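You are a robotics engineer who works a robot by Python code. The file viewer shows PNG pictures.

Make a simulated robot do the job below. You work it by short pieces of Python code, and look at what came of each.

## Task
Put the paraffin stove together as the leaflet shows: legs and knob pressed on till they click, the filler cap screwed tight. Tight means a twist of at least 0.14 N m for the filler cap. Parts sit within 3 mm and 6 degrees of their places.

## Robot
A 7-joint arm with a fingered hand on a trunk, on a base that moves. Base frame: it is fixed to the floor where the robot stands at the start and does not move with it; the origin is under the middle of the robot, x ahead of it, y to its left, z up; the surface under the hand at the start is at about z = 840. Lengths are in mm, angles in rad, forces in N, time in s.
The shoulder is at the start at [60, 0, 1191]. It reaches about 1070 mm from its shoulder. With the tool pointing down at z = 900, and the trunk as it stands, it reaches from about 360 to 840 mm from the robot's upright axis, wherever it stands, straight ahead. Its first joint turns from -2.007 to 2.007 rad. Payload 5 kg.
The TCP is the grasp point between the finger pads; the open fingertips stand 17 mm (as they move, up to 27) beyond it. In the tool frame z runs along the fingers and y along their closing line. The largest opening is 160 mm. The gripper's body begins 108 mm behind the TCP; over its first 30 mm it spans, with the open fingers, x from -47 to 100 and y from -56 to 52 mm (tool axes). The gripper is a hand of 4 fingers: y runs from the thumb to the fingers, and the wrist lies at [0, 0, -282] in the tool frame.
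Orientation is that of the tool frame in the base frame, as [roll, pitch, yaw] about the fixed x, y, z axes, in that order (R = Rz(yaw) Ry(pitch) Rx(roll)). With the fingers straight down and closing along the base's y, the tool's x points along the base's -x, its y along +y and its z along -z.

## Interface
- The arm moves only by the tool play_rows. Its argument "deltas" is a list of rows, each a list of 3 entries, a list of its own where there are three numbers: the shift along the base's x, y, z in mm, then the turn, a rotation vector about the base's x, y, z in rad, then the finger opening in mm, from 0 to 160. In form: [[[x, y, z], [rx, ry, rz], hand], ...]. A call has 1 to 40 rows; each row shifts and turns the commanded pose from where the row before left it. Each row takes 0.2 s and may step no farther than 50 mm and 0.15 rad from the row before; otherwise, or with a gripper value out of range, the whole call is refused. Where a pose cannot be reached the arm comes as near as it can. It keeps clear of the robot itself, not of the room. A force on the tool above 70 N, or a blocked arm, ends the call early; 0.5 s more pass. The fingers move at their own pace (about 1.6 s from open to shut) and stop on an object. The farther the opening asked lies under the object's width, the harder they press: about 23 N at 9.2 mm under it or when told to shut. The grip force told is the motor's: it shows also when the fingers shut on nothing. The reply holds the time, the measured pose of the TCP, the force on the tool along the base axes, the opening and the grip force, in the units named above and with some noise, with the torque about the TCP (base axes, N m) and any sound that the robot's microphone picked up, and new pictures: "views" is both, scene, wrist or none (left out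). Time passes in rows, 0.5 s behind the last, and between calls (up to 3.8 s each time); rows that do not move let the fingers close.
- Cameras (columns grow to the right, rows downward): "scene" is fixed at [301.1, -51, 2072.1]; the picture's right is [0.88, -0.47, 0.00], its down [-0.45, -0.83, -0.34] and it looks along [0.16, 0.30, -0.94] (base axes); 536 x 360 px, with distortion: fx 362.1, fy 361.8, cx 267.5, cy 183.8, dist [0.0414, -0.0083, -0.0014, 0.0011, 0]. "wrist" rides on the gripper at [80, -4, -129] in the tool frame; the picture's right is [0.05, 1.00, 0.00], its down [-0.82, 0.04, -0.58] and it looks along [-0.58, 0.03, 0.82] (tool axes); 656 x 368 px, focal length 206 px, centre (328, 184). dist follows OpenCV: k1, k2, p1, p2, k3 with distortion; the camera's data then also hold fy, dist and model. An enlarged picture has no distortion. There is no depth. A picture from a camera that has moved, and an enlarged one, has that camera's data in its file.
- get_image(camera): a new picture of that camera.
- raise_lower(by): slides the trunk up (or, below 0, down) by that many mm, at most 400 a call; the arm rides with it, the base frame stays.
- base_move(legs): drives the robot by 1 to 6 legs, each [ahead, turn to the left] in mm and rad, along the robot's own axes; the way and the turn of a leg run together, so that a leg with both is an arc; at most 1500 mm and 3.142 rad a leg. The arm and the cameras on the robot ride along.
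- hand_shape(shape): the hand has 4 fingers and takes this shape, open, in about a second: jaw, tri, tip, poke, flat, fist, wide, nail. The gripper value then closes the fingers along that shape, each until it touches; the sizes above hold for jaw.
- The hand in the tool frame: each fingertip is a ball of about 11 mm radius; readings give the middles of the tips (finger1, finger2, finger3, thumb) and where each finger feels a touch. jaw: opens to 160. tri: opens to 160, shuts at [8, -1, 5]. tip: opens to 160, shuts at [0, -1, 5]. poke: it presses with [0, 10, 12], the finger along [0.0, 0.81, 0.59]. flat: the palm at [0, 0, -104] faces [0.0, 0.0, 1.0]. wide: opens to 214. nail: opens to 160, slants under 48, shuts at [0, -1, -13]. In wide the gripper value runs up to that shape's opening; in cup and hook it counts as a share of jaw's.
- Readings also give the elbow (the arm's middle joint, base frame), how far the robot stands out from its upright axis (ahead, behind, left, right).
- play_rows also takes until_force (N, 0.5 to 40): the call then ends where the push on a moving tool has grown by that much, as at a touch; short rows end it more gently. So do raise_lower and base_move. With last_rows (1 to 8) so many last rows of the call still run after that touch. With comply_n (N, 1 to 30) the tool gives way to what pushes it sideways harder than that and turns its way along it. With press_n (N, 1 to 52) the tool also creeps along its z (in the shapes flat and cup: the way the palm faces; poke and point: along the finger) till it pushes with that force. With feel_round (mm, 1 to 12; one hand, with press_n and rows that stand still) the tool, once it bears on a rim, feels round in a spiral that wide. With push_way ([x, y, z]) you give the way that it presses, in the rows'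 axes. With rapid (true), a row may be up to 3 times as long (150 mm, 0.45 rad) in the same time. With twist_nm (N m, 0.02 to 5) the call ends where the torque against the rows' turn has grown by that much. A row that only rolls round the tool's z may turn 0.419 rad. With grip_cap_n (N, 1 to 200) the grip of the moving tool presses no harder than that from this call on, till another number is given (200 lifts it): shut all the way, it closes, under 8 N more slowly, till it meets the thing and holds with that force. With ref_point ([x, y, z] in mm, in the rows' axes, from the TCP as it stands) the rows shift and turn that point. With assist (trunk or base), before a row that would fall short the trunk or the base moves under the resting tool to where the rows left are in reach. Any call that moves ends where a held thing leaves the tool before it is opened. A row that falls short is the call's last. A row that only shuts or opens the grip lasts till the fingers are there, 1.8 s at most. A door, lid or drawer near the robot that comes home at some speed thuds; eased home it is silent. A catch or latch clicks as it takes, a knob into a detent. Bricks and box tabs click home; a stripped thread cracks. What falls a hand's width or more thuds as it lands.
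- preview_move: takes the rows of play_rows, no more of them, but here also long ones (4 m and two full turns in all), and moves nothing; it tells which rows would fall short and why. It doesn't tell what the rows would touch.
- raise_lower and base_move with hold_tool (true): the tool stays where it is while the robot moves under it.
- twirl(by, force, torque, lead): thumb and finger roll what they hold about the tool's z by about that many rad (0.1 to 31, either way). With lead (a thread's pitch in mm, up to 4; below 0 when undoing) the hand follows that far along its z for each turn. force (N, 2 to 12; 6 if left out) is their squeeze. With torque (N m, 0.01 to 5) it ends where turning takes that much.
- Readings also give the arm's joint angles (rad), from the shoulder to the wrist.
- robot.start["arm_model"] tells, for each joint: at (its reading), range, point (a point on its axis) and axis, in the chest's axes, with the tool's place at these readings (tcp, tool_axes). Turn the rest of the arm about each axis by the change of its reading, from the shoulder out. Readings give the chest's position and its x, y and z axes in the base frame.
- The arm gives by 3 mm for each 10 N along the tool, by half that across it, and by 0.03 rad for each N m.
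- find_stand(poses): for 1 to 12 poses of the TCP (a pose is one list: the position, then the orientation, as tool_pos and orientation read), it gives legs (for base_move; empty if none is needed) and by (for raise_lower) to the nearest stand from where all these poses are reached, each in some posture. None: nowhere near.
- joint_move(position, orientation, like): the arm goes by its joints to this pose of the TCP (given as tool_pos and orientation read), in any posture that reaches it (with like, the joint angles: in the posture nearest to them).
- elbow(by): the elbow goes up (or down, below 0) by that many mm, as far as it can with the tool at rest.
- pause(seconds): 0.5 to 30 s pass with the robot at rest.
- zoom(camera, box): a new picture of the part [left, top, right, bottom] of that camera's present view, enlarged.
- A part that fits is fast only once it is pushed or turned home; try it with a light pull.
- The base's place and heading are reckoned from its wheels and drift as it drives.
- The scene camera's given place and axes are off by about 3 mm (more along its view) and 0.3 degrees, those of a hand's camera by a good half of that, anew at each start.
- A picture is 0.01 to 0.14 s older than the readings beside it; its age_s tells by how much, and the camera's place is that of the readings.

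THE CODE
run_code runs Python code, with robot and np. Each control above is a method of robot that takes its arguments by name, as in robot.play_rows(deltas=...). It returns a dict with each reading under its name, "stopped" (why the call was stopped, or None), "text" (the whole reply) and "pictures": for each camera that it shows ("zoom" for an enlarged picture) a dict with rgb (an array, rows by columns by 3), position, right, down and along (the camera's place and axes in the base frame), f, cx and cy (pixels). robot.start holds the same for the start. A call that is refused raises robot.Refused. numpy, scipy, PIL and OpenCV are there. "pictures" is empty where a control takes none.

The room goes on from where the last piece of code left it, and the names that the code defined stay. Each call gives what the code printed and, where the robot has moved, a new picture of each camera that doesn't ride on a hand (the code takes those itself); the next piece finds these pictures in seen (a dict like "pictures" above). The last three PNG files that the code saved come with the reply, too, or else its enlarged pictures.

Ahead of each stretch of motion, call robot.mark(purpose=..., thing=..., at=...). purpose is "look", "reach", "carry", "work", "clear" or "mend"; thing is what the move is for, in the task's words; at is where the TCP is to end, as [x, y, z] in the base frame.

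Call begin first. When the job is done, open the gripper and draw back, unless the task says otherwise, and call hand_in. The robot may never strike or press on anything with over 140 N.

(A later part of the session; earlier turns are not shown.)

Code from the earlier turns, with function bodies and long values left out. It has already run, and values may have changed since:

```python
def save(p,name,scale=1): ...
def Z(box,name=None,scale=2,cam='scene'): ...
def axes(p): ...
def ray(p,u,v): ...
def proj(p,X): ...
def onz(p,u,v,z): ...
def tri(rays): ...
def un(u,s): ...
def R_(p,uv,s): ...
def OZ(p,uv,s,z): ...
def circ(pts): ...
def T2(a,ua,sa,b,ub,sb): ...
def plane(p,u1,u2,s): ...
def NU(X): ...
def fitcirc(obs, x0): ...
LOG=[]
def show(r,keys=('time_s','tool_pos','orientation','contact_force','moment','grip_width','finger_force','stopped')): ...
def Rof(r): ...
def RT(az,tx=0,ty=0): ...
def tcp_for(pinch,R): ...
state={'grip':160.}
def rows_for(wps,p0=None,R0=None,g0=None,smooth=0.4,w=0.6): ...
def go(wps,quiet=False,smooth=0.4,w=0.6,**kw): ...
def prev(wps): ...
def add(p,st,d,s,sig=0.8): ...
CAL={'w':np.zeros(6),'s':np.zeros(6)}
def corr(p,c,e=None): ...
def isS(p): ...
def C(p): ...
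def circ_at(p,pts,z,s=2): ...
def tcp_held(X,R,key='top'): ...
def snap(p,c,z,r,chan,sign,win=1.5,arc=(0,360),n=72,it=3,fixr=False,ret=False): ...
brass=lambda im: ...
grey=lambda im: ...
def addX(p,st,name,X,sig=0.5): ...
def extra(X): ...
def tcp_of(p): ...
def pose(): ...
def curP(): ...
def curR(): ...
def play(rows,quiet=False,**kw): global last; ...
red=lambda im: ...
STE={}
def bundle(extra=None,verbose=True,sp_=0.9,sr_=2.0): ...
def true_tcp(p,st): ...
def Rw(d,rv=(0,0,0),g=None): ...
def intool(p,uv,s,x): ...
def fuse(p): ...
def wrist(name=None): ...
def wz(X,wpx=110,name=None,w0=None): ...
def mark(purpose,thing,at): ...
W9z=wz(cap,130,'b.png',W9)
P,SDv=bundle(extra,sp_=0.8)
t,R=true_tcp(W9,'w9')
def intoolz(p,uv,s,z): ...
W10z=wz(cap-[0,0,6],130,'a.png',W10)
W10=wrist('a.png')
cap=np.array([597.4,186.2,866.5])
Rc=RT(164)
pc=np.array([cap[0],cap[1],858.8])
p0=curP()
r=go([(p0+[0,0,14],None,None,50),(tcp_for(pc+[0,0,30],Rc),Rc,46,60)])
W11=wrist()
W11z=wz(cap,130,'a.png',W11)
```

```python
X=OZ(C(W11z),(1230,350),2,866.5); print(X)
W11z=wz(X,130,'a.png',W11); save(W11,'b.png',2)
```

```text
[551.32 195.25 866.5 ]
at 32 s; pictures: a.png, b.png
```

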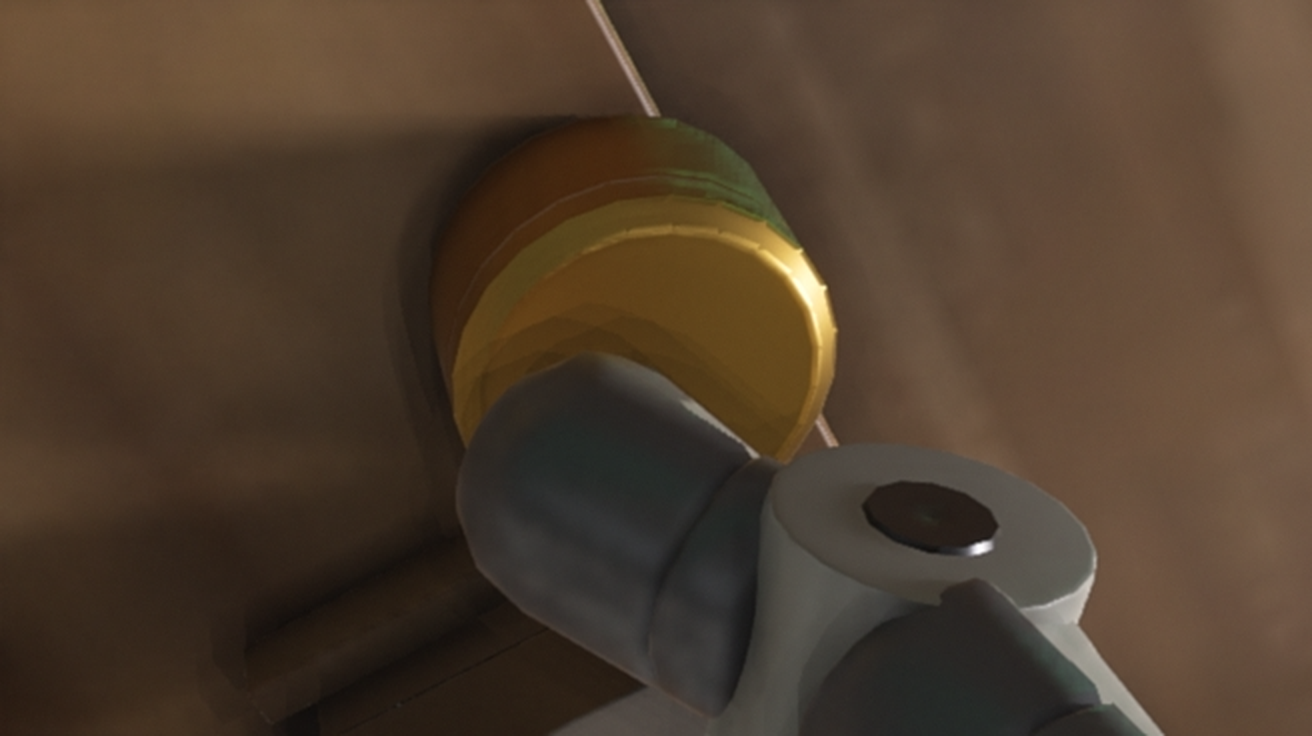

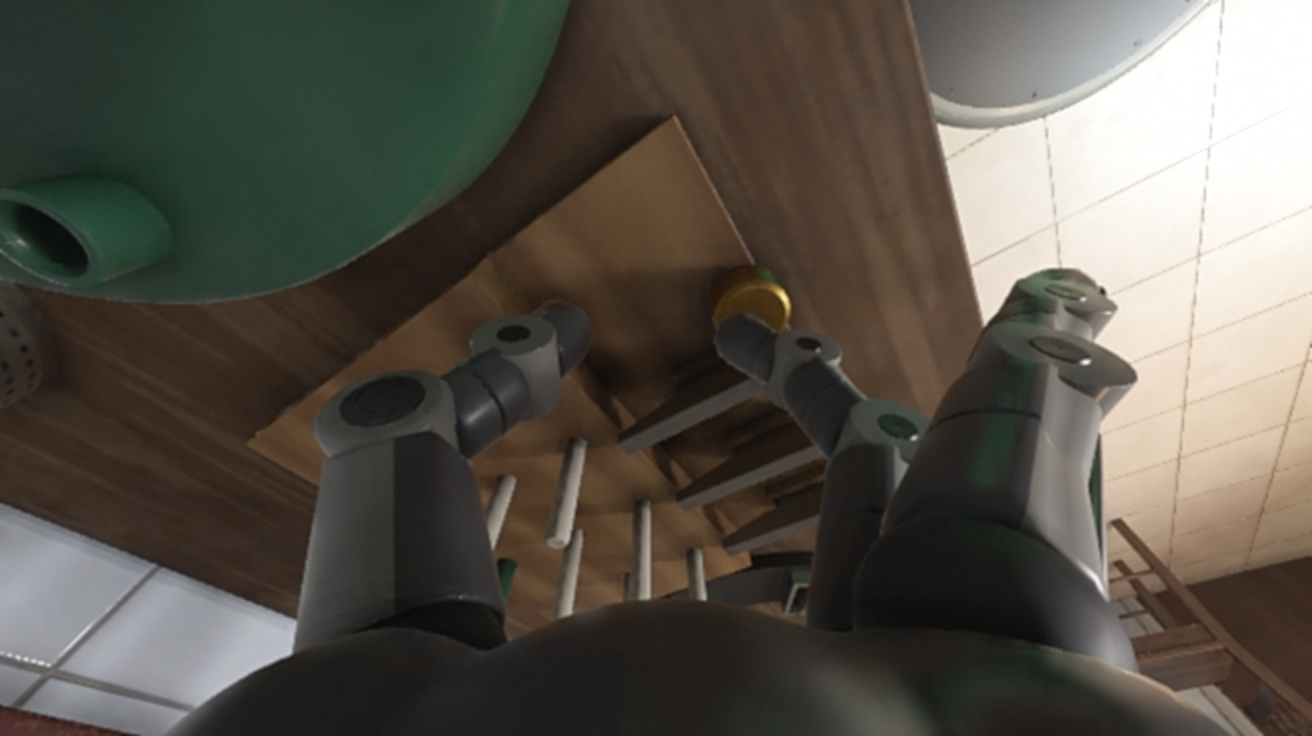

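```python
c1=circ_at(W11z,[(565,268),(620,242),(680,234),(740,246),(790,290),(812,350),(803,410),(778,452)],866.5); print(c1)
print(circ_at(W11z,[(432,270),(460,205),(520,145),(590,119),(660,117),(720,143)],843.3))
cap=np.r_[c1[0],866.5]; Rc=RT(180); pc=np.array([cap[0],cap[1],858.8]); print(NU(cap))
mark('mend','filler cap',tcp_for(pc,Rc))
r=go([(curP()+[-6,1,12],None,None,70),(tcp_for(pc+[0,0,38],Rc),Rc,None,80),(tcp_for(pc+[0,0,27],Rc),Rc,None,50)])
W12=wrist(); W12z=wz(cap,130,'a.png',W12); print(curP())
```

```text
(array([552.02, 196.58]), np.float64(13.285834081739564), np.float64(0.07584848899159939))
(array([551.7 , 198.36]), np.float64(15.908666981409143), np.float64(0.07203921994775916))
[585.91   9.01 866.5 ]
{'time_s': 33.2, 'tool_pos': [551.2, 197.1, 890.7], 'orientation': [3.14, 0.0, -1.572], 'contact_force': [-0.4, -0.5, -0.3], 'moment': [0.0, 0.01, -0.03], 'grip_width': 45.7, 'finger_force': 0.0, 'stopped': None}
[551.61 197.21 890.13]
at 33 s; pictures: scene, a.png
```

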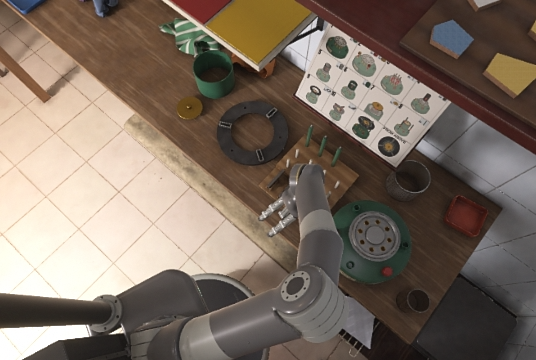

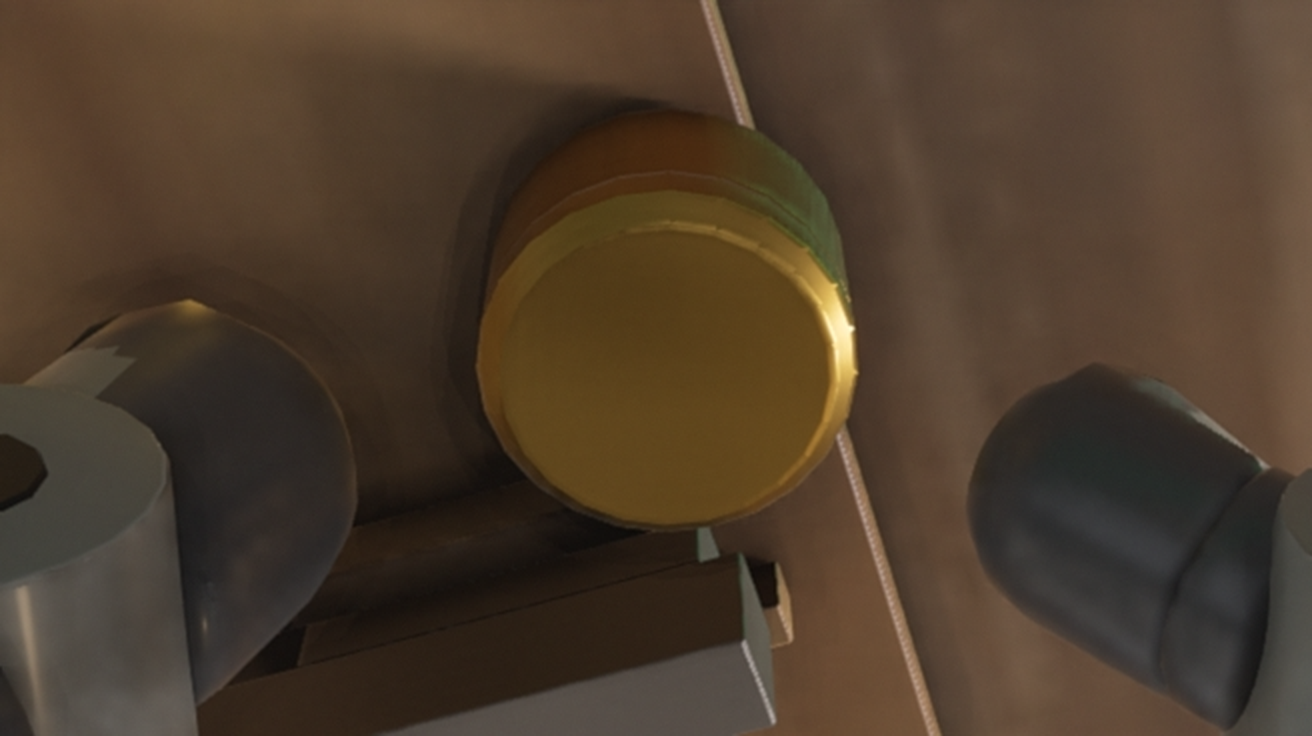

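```python
c1=circ_at(W12z,[(500,380),(525,297),(590,246),(670,231),(745,248),(805,295),(830,372),(808,448),(745,505),(670,523),(590,503),(527,455)],866.5); print(c1)
print(circ_at(W12z,[(490,250),(525,185),(590,130),(665,110),(740,123),(800,165),(838,235)],843.3))
cap=np.r_[c1[0]+[0,0.5],866.5]; pc=np.array([cap[0],cap[1],858.5])
r=go([(tcp_for(pc,Rc),Rc,None,50)],until_force=3)
W13=wrist(); W13z=wz(cap-[0,0,6],130,'a.png',W13); print(curP())
```

```text
(array([551.25, 197.83]), np.float64(13.620969617477636), np.float64(0.11158702751570086))
(array([550.98, 199.67]), np.float64(16.334710689150533), np.float64(0.21722194613811713))
{'time_s': 35.2, 'tool_pos': [550.1, 198.6, 864.7], 'orientation': [3.141, 0.001, -1.564], 'contact_force': [-0.6, 0.7, 1.1], 'moment': [-0.02, -0.01, -0.01], 'grip_width': 46.1, 'finger_force': 0.0, 'stopped': "stopped in row 5: the force on the tool changed by as much as was asked; the commanded pose now lies on the row's line, as far along as the tool got"}
   touch: [-, -, -, [0.1, -39.4, 18.5]] | stopped in row 5: the force on the tool changed by as much as was asked; the commanded pose now lies on the row's line, as far along as the tool got
[551.31 198.75 864.96]
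at 35 s; pictures: scene, a.png
```

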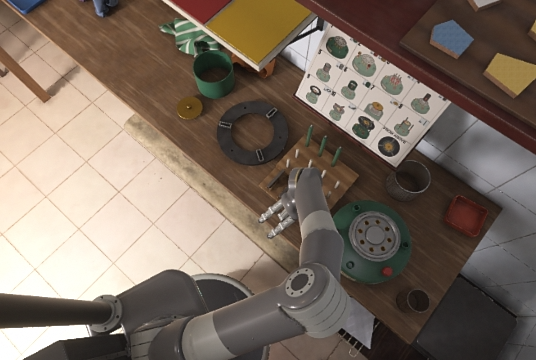

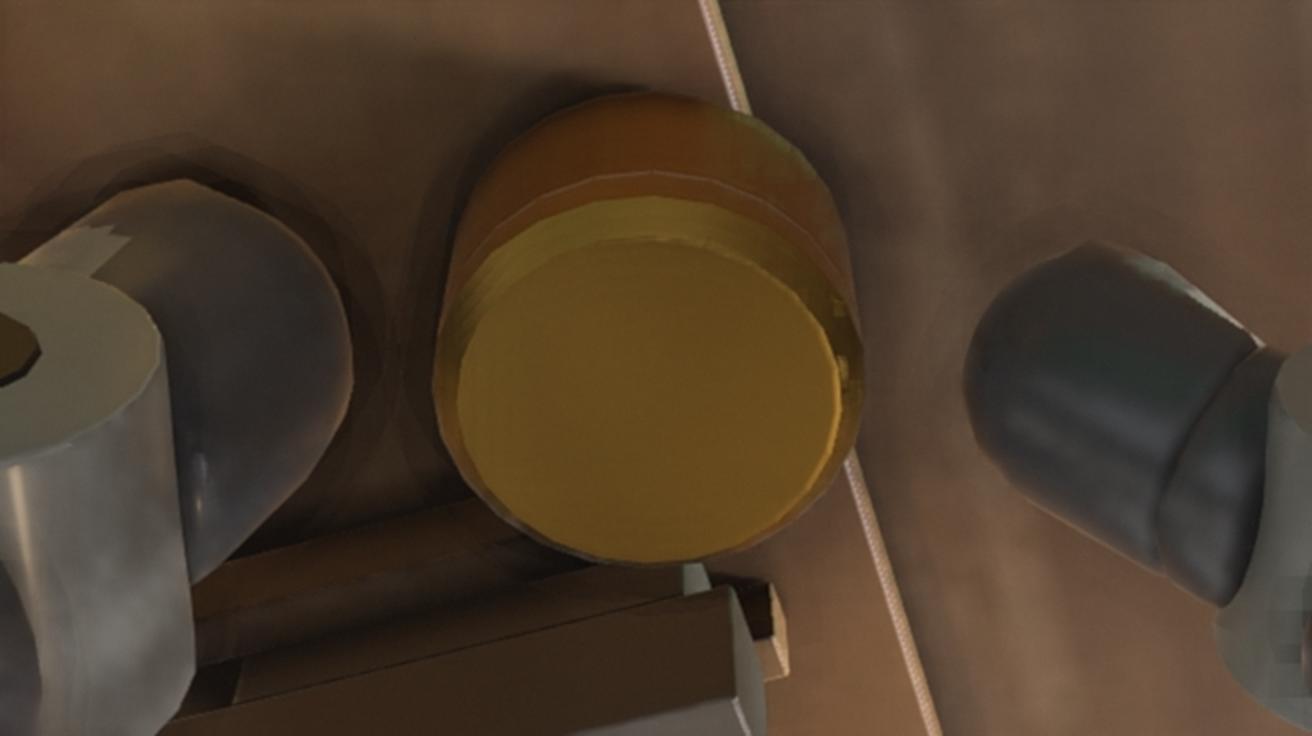

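```python
r=play([Rw([0.3,0,1.0]),Rw([0,0,0],g=20),Rw([0,0,0],g=20)]); print(r['fingertips'])
W14=wrist(); W14z=wz(cap-[0,0,6],130,'a.png',W14); print(curP())
```

```text
{'time_s': 36.7, 'tool_pos': [550.4, 197.1, 865.3], 'orientation': [3.14, 0.001, -1.564], 'contact_force': [0.3, -0.5, -0.6], 'moment': [0.0, 0.0, 0.0], 'grip_width': 30.3, 'finger_force': 23.1, 'stopped': None}
   mean force: [0.2, 0.2, -0.1] | touch: [-, [0.6, 14.9, 4.2], -, [0.8, -16.7, 2.9]]
[[29.9, 106.9, -0.8], [-0.2, 22.1, 5.2], [-30.1, 108.2, -2.5], [-0.1, -26.0, 3.1]]
[551.7  197.93 866.07]
at 37 s; pictures: scene, a.png
```

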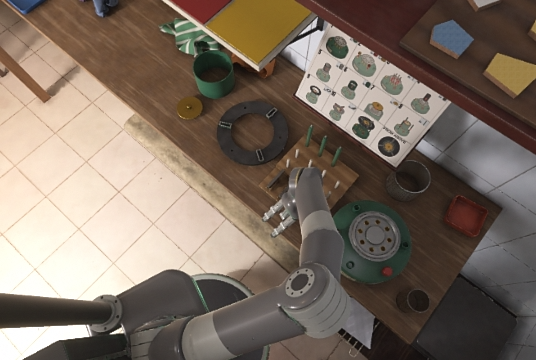

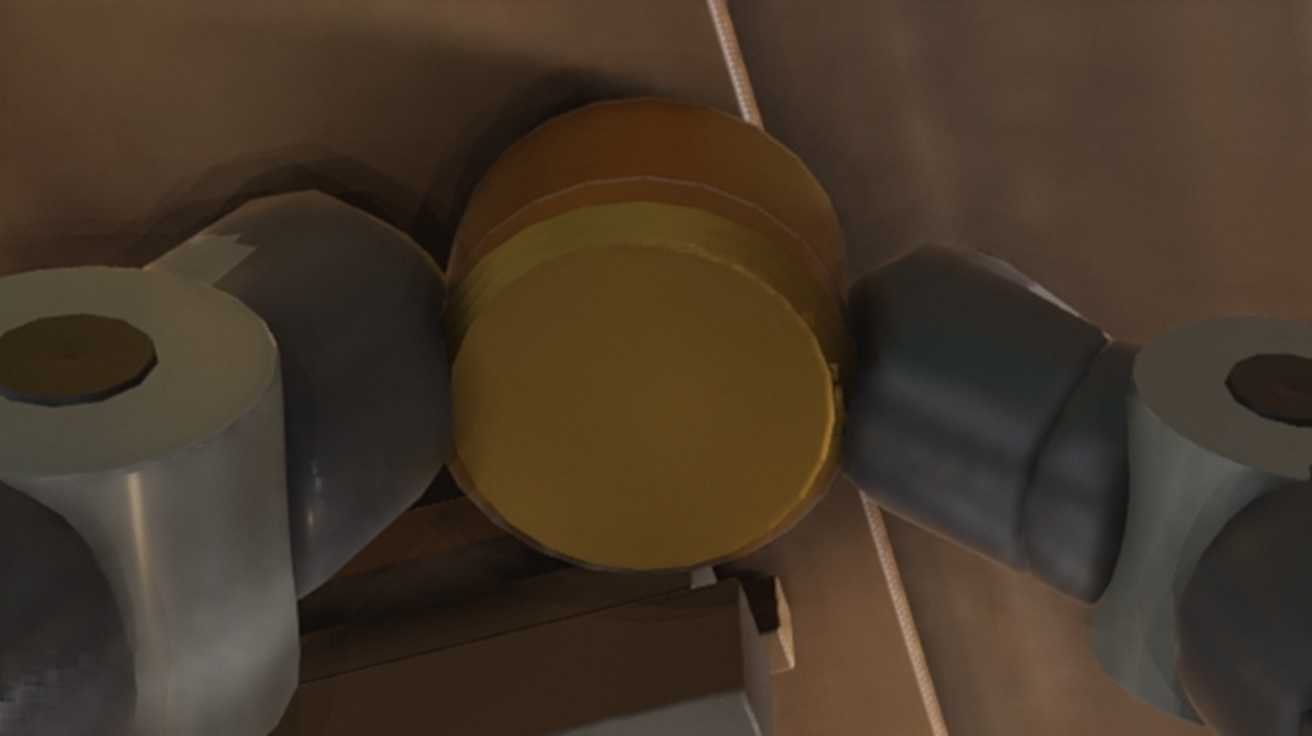

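```python
top14=[(452,405),(480,315),(555,262),(640,246),(725,262),(795,315),(833,405),(805,490),(735,550),(645,568),(555,548),(482,488)]
bot14=[(452,250),(480,180),(545,122),(640,98),(735,118),(800,162),(842,240)]
c1=circ_at(W14z,top14,866.5); c2=circ_at(W14z,bot14,843.3); print(c1,c2)
held={'top':W14z['R'].T@(np.r_[c1[0],866.5]-W14z['tcp'])}; held['bot']=held['top']+W14z['R'].T@np.array([0,0,-23.]); print(held)
neck=P['neck']; Rn=RT(61)
mark('carry','filler cap',tcp_held(neck,Rn,'bot'))
p0=curP()
r=go([(p0+[0,0,30],None,None,70),(p0+[5,-10,105],RT(160),None,160),(np.array([590,115,990.]),RT(90),None,160),(tcp_held(neck+[0,0,36],Rn,'bot'),Rn,None,120),(tcp_held(neck+[0,0,24],Rn,'bot'),Rn,None,60)],w=0.7)
print(r['joint angles'],r['fingertips'])
W15=wrist('a.png'); W15z=wz(curP()+curR()@held['top']-[0,0,6],130,'b.png',W15); W15n=wz(neck,110,'c.png',W15)
```

```text
(array([552.23, 198.76]), np.float64(13.942961791353783), np.float64(0.13394906624765873)) (array([551.89, 200.42]), np.float64(16.38124702109245), np.float64(0.05694301602034636))
{'top': array([-0.83, -0.53, -0.43]), 'bot': array([-0.82, -0.55, 22.57])}
{'time_s': 41.4, 'tool_pos': [616.9, 70.2, 971.1], 'orientation': [3.141, 0.005, 2.636], 'contact_force': [-0.7, -1.0, 0.0], 'moment': [0.02, 0.03, 0.01], 'grip_width': 30.3, 'finger_force': 22.9, 'stopped': None}
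   touch: [-, [0.4, 15.3, 4.2], -, [-0.5, -16.0, 3.8]]
[0.384, 0.691, 0.684, 1.74, -0.827, 1.058, -0.817] [[30.2, 101.0, 2.4], [-0.2, 22.1, 5.2], [-30.0, 99.5, 2.8], [-0.1, -26.0, 3.1]]
at 41 s; pictures: scene, a.png, b.png, c.png
```

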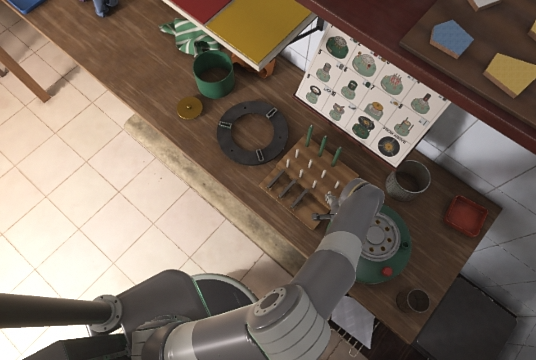

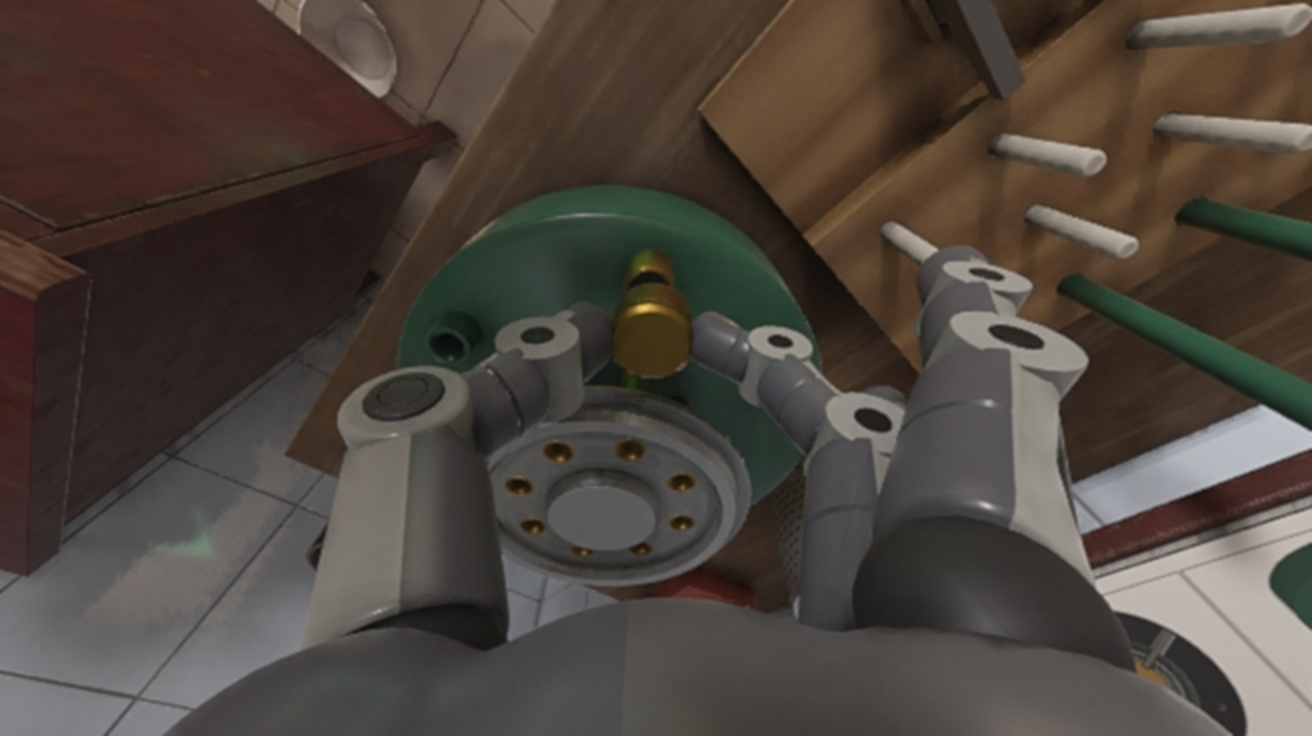

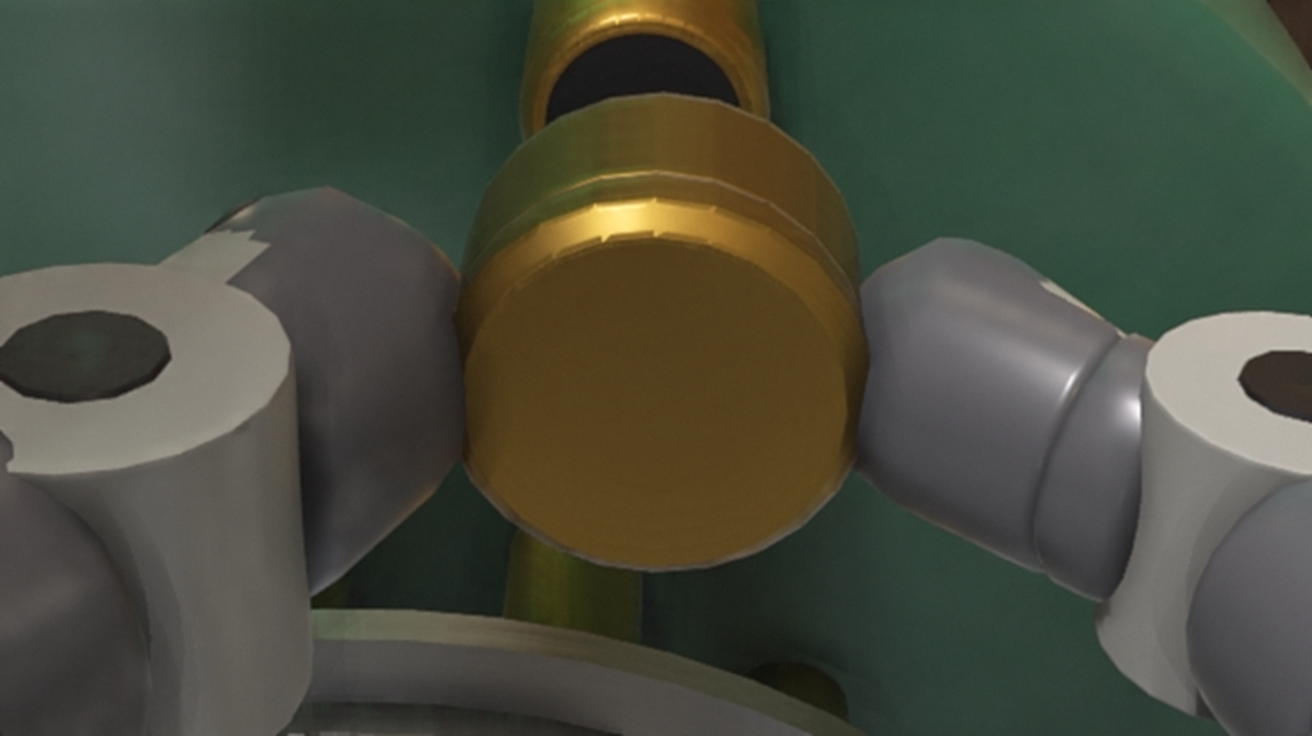

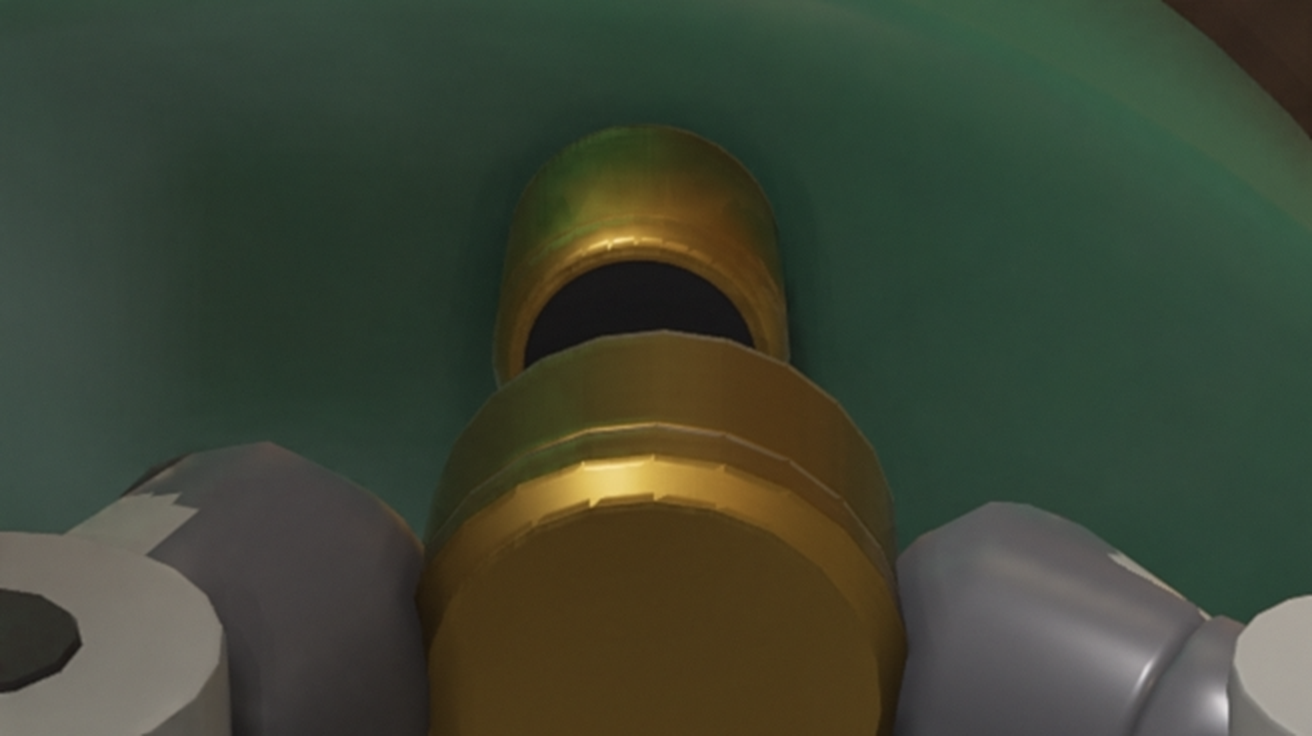

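```python
ctr=np.array([702,0.8,965.])
W15h=wz(ctr,150,'a.png',W15)
def holes_in(p,st,idx=range(8),z=None,add_=True):
    out={}
    for i in idx:
        X=P.get('h%d'%i,None)
        if X is None: X=np.r_[2*ctr[:2]-P['h%d'%((i+4)%8)][:2],ctr[2]]
        try: c_,rr,e,n=snap(p,X,X[2],7.6,brass,-1,win=2.6,it=4)
        except Exception as ex: print(i,'fail'); continue
        ok=abs(rr-7.6)<0.3 and e<0.2 and n>50
        print(i,c_-X[:2],round(rr,2),round(e,2),n,ok)
        if ok:
            out[i]=np.r_[c_,X[2]]
            if add_: addX(p,st,'h%d'%i,out[i],0.5)
    return out
holes_in(W15h,'w15')
c_,rr,e=circ_at(W15n,[(524,366),(532,328),(560,290),(600,267),(640,260),(685,268),(725,295),(748,325),(754,345)],925); print('neck',c_,rr,e); addX(W15n,'w15','neck',np.r_[c_,925],1.2)
W15f=wz(P['sockF'],110,'b.png',W15)
add(W15,'w15',dict(F3=(1094,162),B3=(1128,248),plFR=(698,108)),2,0.9)
for k in ('F3','B3','plFR','F2'): print(k,proj(C(W15),P[k])*2+.5)
```

```text
0 [-2.23 -0.51] 7.59 0.05 72 True
1 [-2.37 -0.46] 7.57 0.05 72 True
2 [-2.28 -0.37] 7.56 0.08 55 True
3 [-2.23 -0.36] 7.59 0.09 46 False
4 [-2.   -0.26] 7.59 0.05 72 True
5 [-1.89 -0.3 ] 7.6 0.05 72 True
6 [-1.82 -0.39] 7.63 0.05 72 True
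7 [-1.86 -0.51] 7.63 0.05 72 True
neck [615.92  68.73] 9.027124022398585 0.033856293655530466
F3 [[1097.31  166.46]]
B3 [[1131.99  249.88]]
plFR [[701.17 111.74]]
F2 [[1300.79   24.28]]
at 41 s; pictures: a.png, b.png
```

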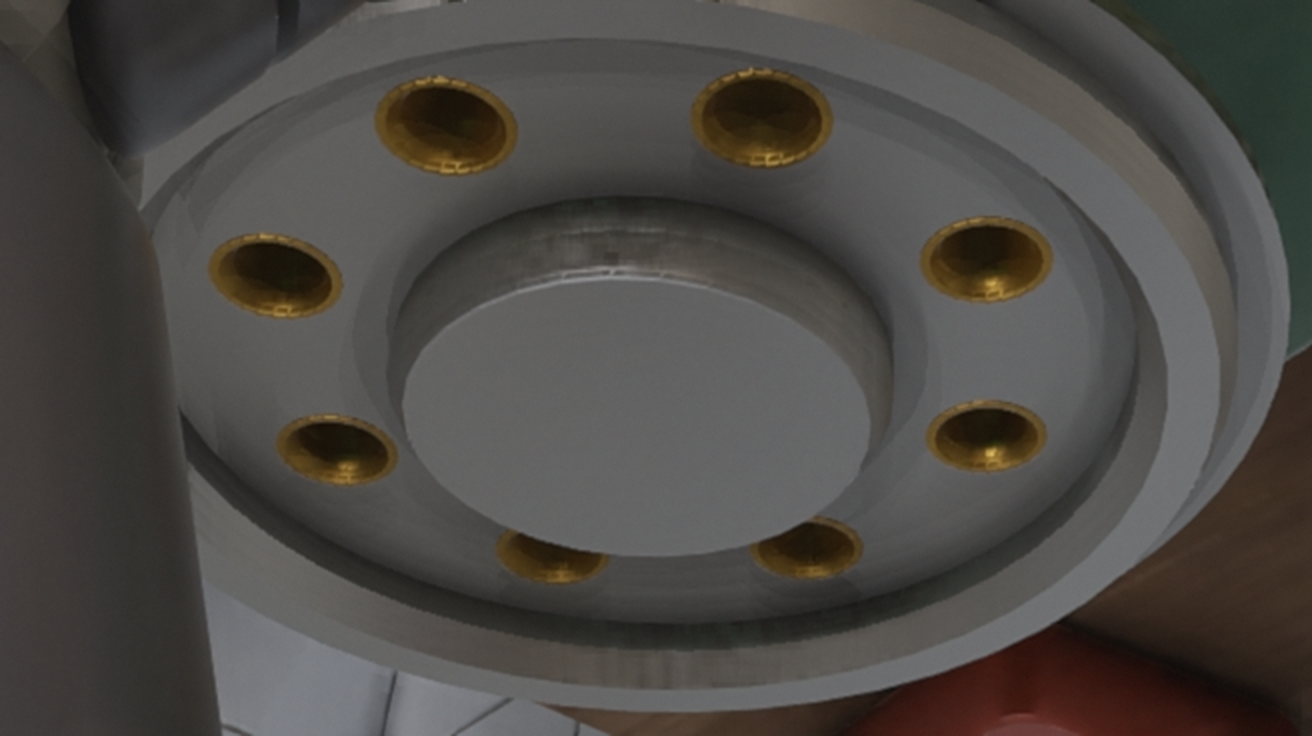

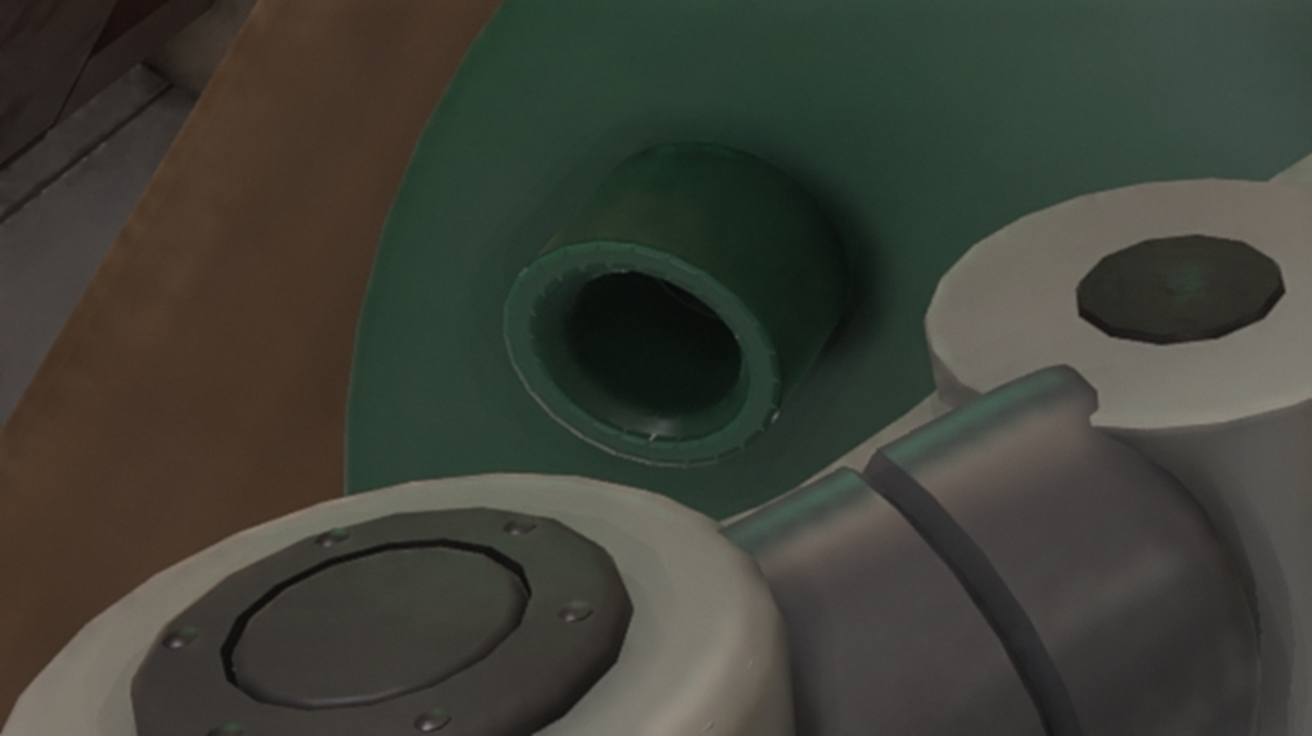

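```python
c_,rr,e=circ_at(W15f,[(503,320),(527,266),(595,240),(680,256),(750,310),(779,380),(760,435),(690,465),(610,453),(535,398)],923.3); print(c_,rr,e); addX(W15f,'w15','sockF',np.r_[c_,923.3],0.8)
P,SDv=bundle(extra,sp_=0.8)
for k in ['neck','sockL','sockF','h0','h2','h4','h6','F3','spin','cap','plFR']: print(k,P[k],SDv[k])
def CS(p,st): return corr(p,CAL['w'],STE[st])
t,R=true_tcp(W15,'w15'); print('tcp',t)
top15=[(465,400),(492,310),(568,255),(652,240),(738,256),(808,310),(845,400),(818,487),(748,547),(658,567),(568,545),(495,485)]
bot15=[(465,248),(492,177),(557,118),(652,93),(747,113),(812,157),(855,235)]
def circ_st(p,st,pts,z,s=2): return circ([OZ(CS(p,st),u,s,z) for u in pts])
for dz in (0,1.3,2.5): 
    zt=t[2]+0.43+dz; print(dz,circ_st(W15z,'w15',top15,zt),circ_st(W15z,'w15',bot15,zt-20.2))
```

```text
[599.57 -38.27] 11.443774796510336 0.10647004613449985
rms 0.48176315371264067 w [ 0.94 -0.12 -1.56 -0.35  0.28 -0.09] +- [0.63 1.07 1.18 1.44 1.41 1.47] 
s [-2.77  1.48  1.72  0.58  0.82 -0.2 ] +- [2.27 2.1  2.16 1.68 1.85 1.6 ]
w0 [-0.06 -0.49 -0.24 -0.23  0.09  0.65]
w15 [ 0.37  0.15  0.3  -0.04 -0.52  0.3 ]
w2 [-0.23  0.15 -0.04 -1.16  0.43  1.89]
w3 [-0.14  0.54  0.5  -0.09 -0.48 -0.41]
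w5 [-0.06  0.45 -0.06  0.8   0.16 -0.78]
w7 [-0.42 -0.89 -0.25  0.03  0.38 -1.72]
w9 [ 0.81 -0.   -0.11 -0.27  0.82  0.07]
neck [615.27  70.   927.22] [0.71 0.63 1.9 ]
sockL [716.46 107.29 923.68] [0.77 0.59 1.63]
sockF [600.17 -37.97 923.06] [0.66 0.67 1.52]
h0 [702.27  45.72 964.74] [0.6  0.59 1.52]
h2 [746.27  -0.46 964.73] [0.63 0.62 1.52]
h4 [700.01 -44.24 964.77] [0.63 0.65 1.51]
h6 [656.18   1.86 964.75] [0.61 0.62 1.51]
F3 [647.31 251.79 920.64] [0.63 0.62 1.54]
spin [ 683.9  -107.76  931.78] [0.68 0.73 1.55]
cap [598.07 168.14 866.01] [0.64 0.65 1.63]
plFR [568.21 121.34 845.69] [0.74 0.72 2.03]
tcp [617.38  70.7  971.78]
0 (array([617.81,  70.46]), np.float64(14.097856070360223), np.float64(0.1782111258254355)) (array([617.93,  70.72]), np.float64(16.05400646267069), np.float64(0.061381117412948966))
1.3 (array([617.07,  70.85]), np.float64(13.955685669272862), np.float64(0.17641394850195335)) (array([617.29,  71.05]), np.float64(15.91404145478791), np.float64(0.060845973204349195))
2.5 (array([616.39,  71.2 ]), np.float64(13.824451452852616), np.float64(0.1747550155879268)) (array([616.7 ,  71.35]), np.float64(15.784842985947117), np.float64(0.06035199393496843))
at 41 s; pictures: none, as the robot has not moved
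```

```python
r=play([Rw([-0.8,-0.4,-4]),Rw([-1.0,-0.5,-7]),Rw([-0.2,-0.1,-6]),Rw([0,0,-4])]+[Rw([0,0,-3])]*9,until_force=4)
print(curP(),r['fingertips'])
W16=wrist('a.png'); W16z=wz(P['neck'],150,'b.png',W16)
```

```text
{'time_s': 44.1, 'tool_pos': [614.6, 69.2, 937.5], 'orientation': [-3.138, 0.002, 2.632], 'contact_force': [1.9, -1.2, 1.4], 'moment': [-0.02, 0.02, 0.0], 'grip_width': 29.7, 'finger_force': 23.0, 'stopped': "stopped in row 10: the force on the tool changed by as much as was asked; the commanded pose now lies on the row's line, as far along as the tool got"}
   touch: [-, [0.2, 15.4, 3.9], -, [0.0, -16.5, 2.5]] | stopped in row 10: the force on the tool changed by as much as was asked; the commanded pose now lies on the row's line, as far along as the tool got
[614.8   69.41 937.53] [[30.2, 101.0, 2.4], [0.2, 23.0, 4.5], [-30.0, 99.5, 2.8], [-0.7, -25.2, 3.6]]
at 44 s; pictures: scene, a.png, b.png
```

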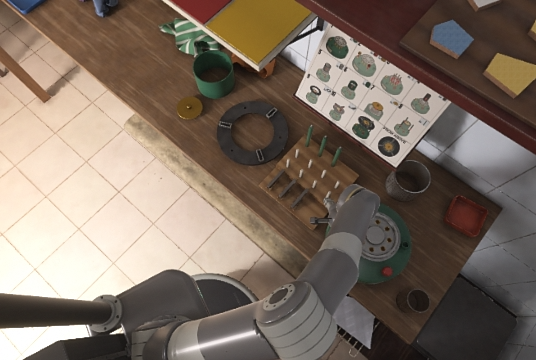

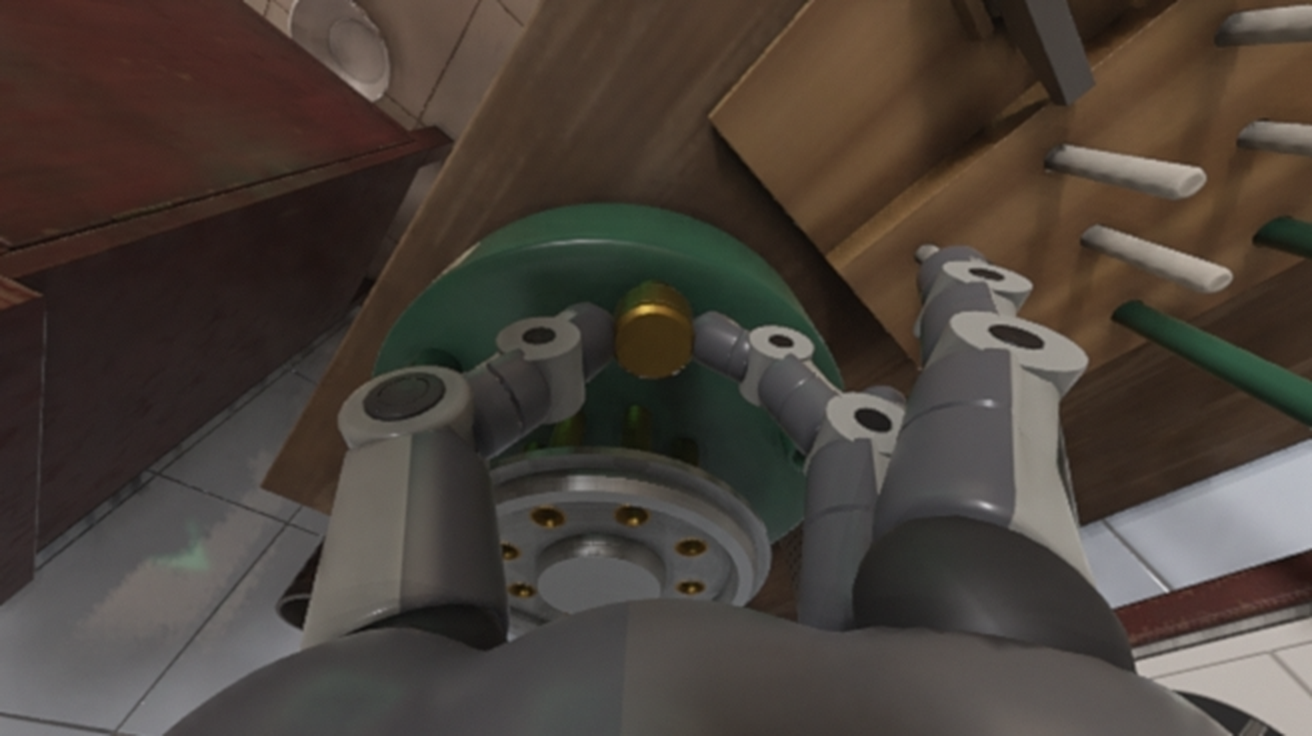

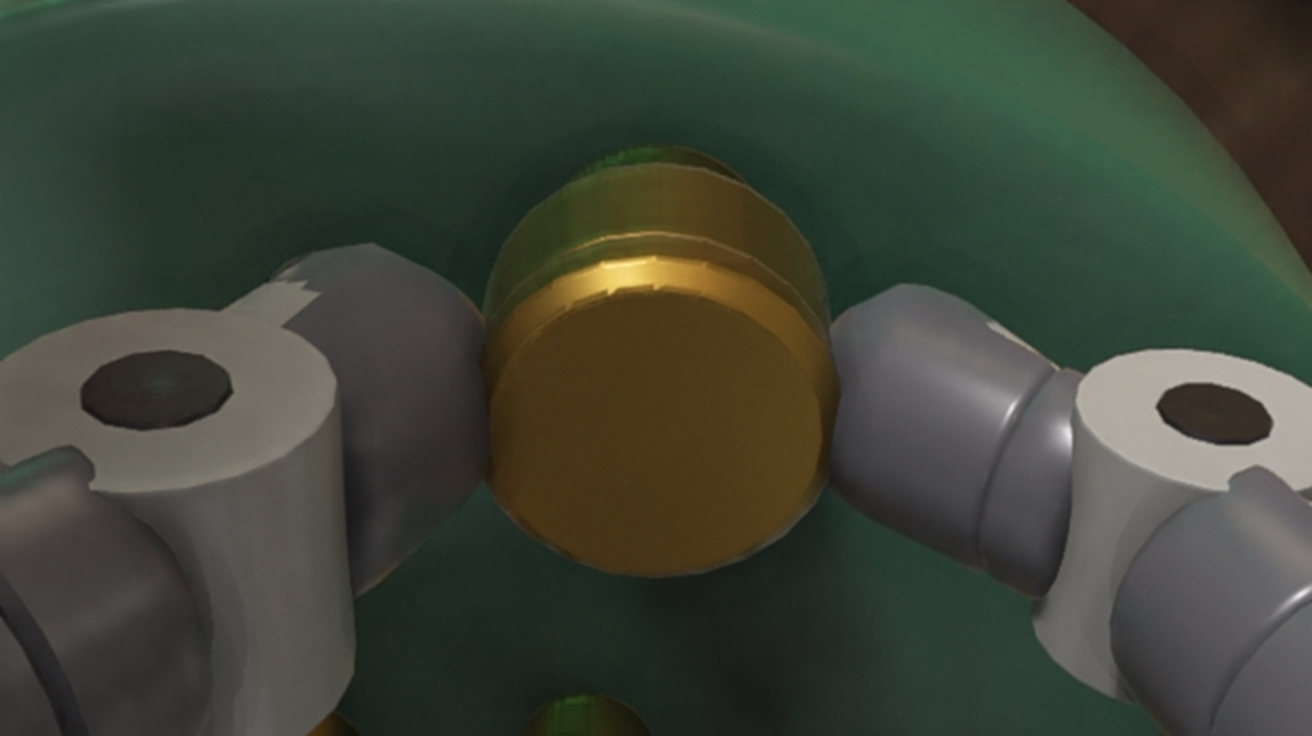

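```python
mark('work','filler cap',curP()-[0,0,4])
r=robot.twirl(by=6.3,force=10,torque=0.2,lead=2.5); last=r; state['pose']=None; LOG.append(r); print(r['text'])
W17=wrist('a.png'); W17z=wz(P['neck'],150,'b.png',W17)
```

```text
time_s: 60.0
tool_pos: [614.2, 71.2, 934.9]
orientation: [3.138, 0.008, 2.081]
contact_force: [-0.7, -0.4, -0.1]
mean force: [0.34, 0.39, 0.11]
moment: [0.03, 0.06, 0.0]
grip_width: 38.0
finger_force: 0.0
shape: tip
fingertips: [[30.4, 123.5, -14.4], [0.4, 29.4, 6.8], [-30.2, 122.1, -13.2], [0.1, -31.7, 4.2]]
joint angles: [0.246, 0.691, 0.492, 1.763, -0.688, 0.927, -0.29]
elbow: [329.6, -48.8, 1466.8]
trunk travel left (down, up): [-800.0, 190.0]
robot x, y, heading: [4.5, 1.4, -0.0]
stands out: [754.0, 302.0, 345.0, 345.0]
chest position: [0.1, 0.8, 1190.9]
chest axes: [[1.0, 0.0, -0.0001], [0.0, 1.0, -0.0001], [0.0001, 0.0001, 1.0]]
fingers rolled: 1.152
strokes: 2
stopped: the twist at the wrist rose to the torque asked for
at 60 s; pictures: scene, a.png, b.png
```

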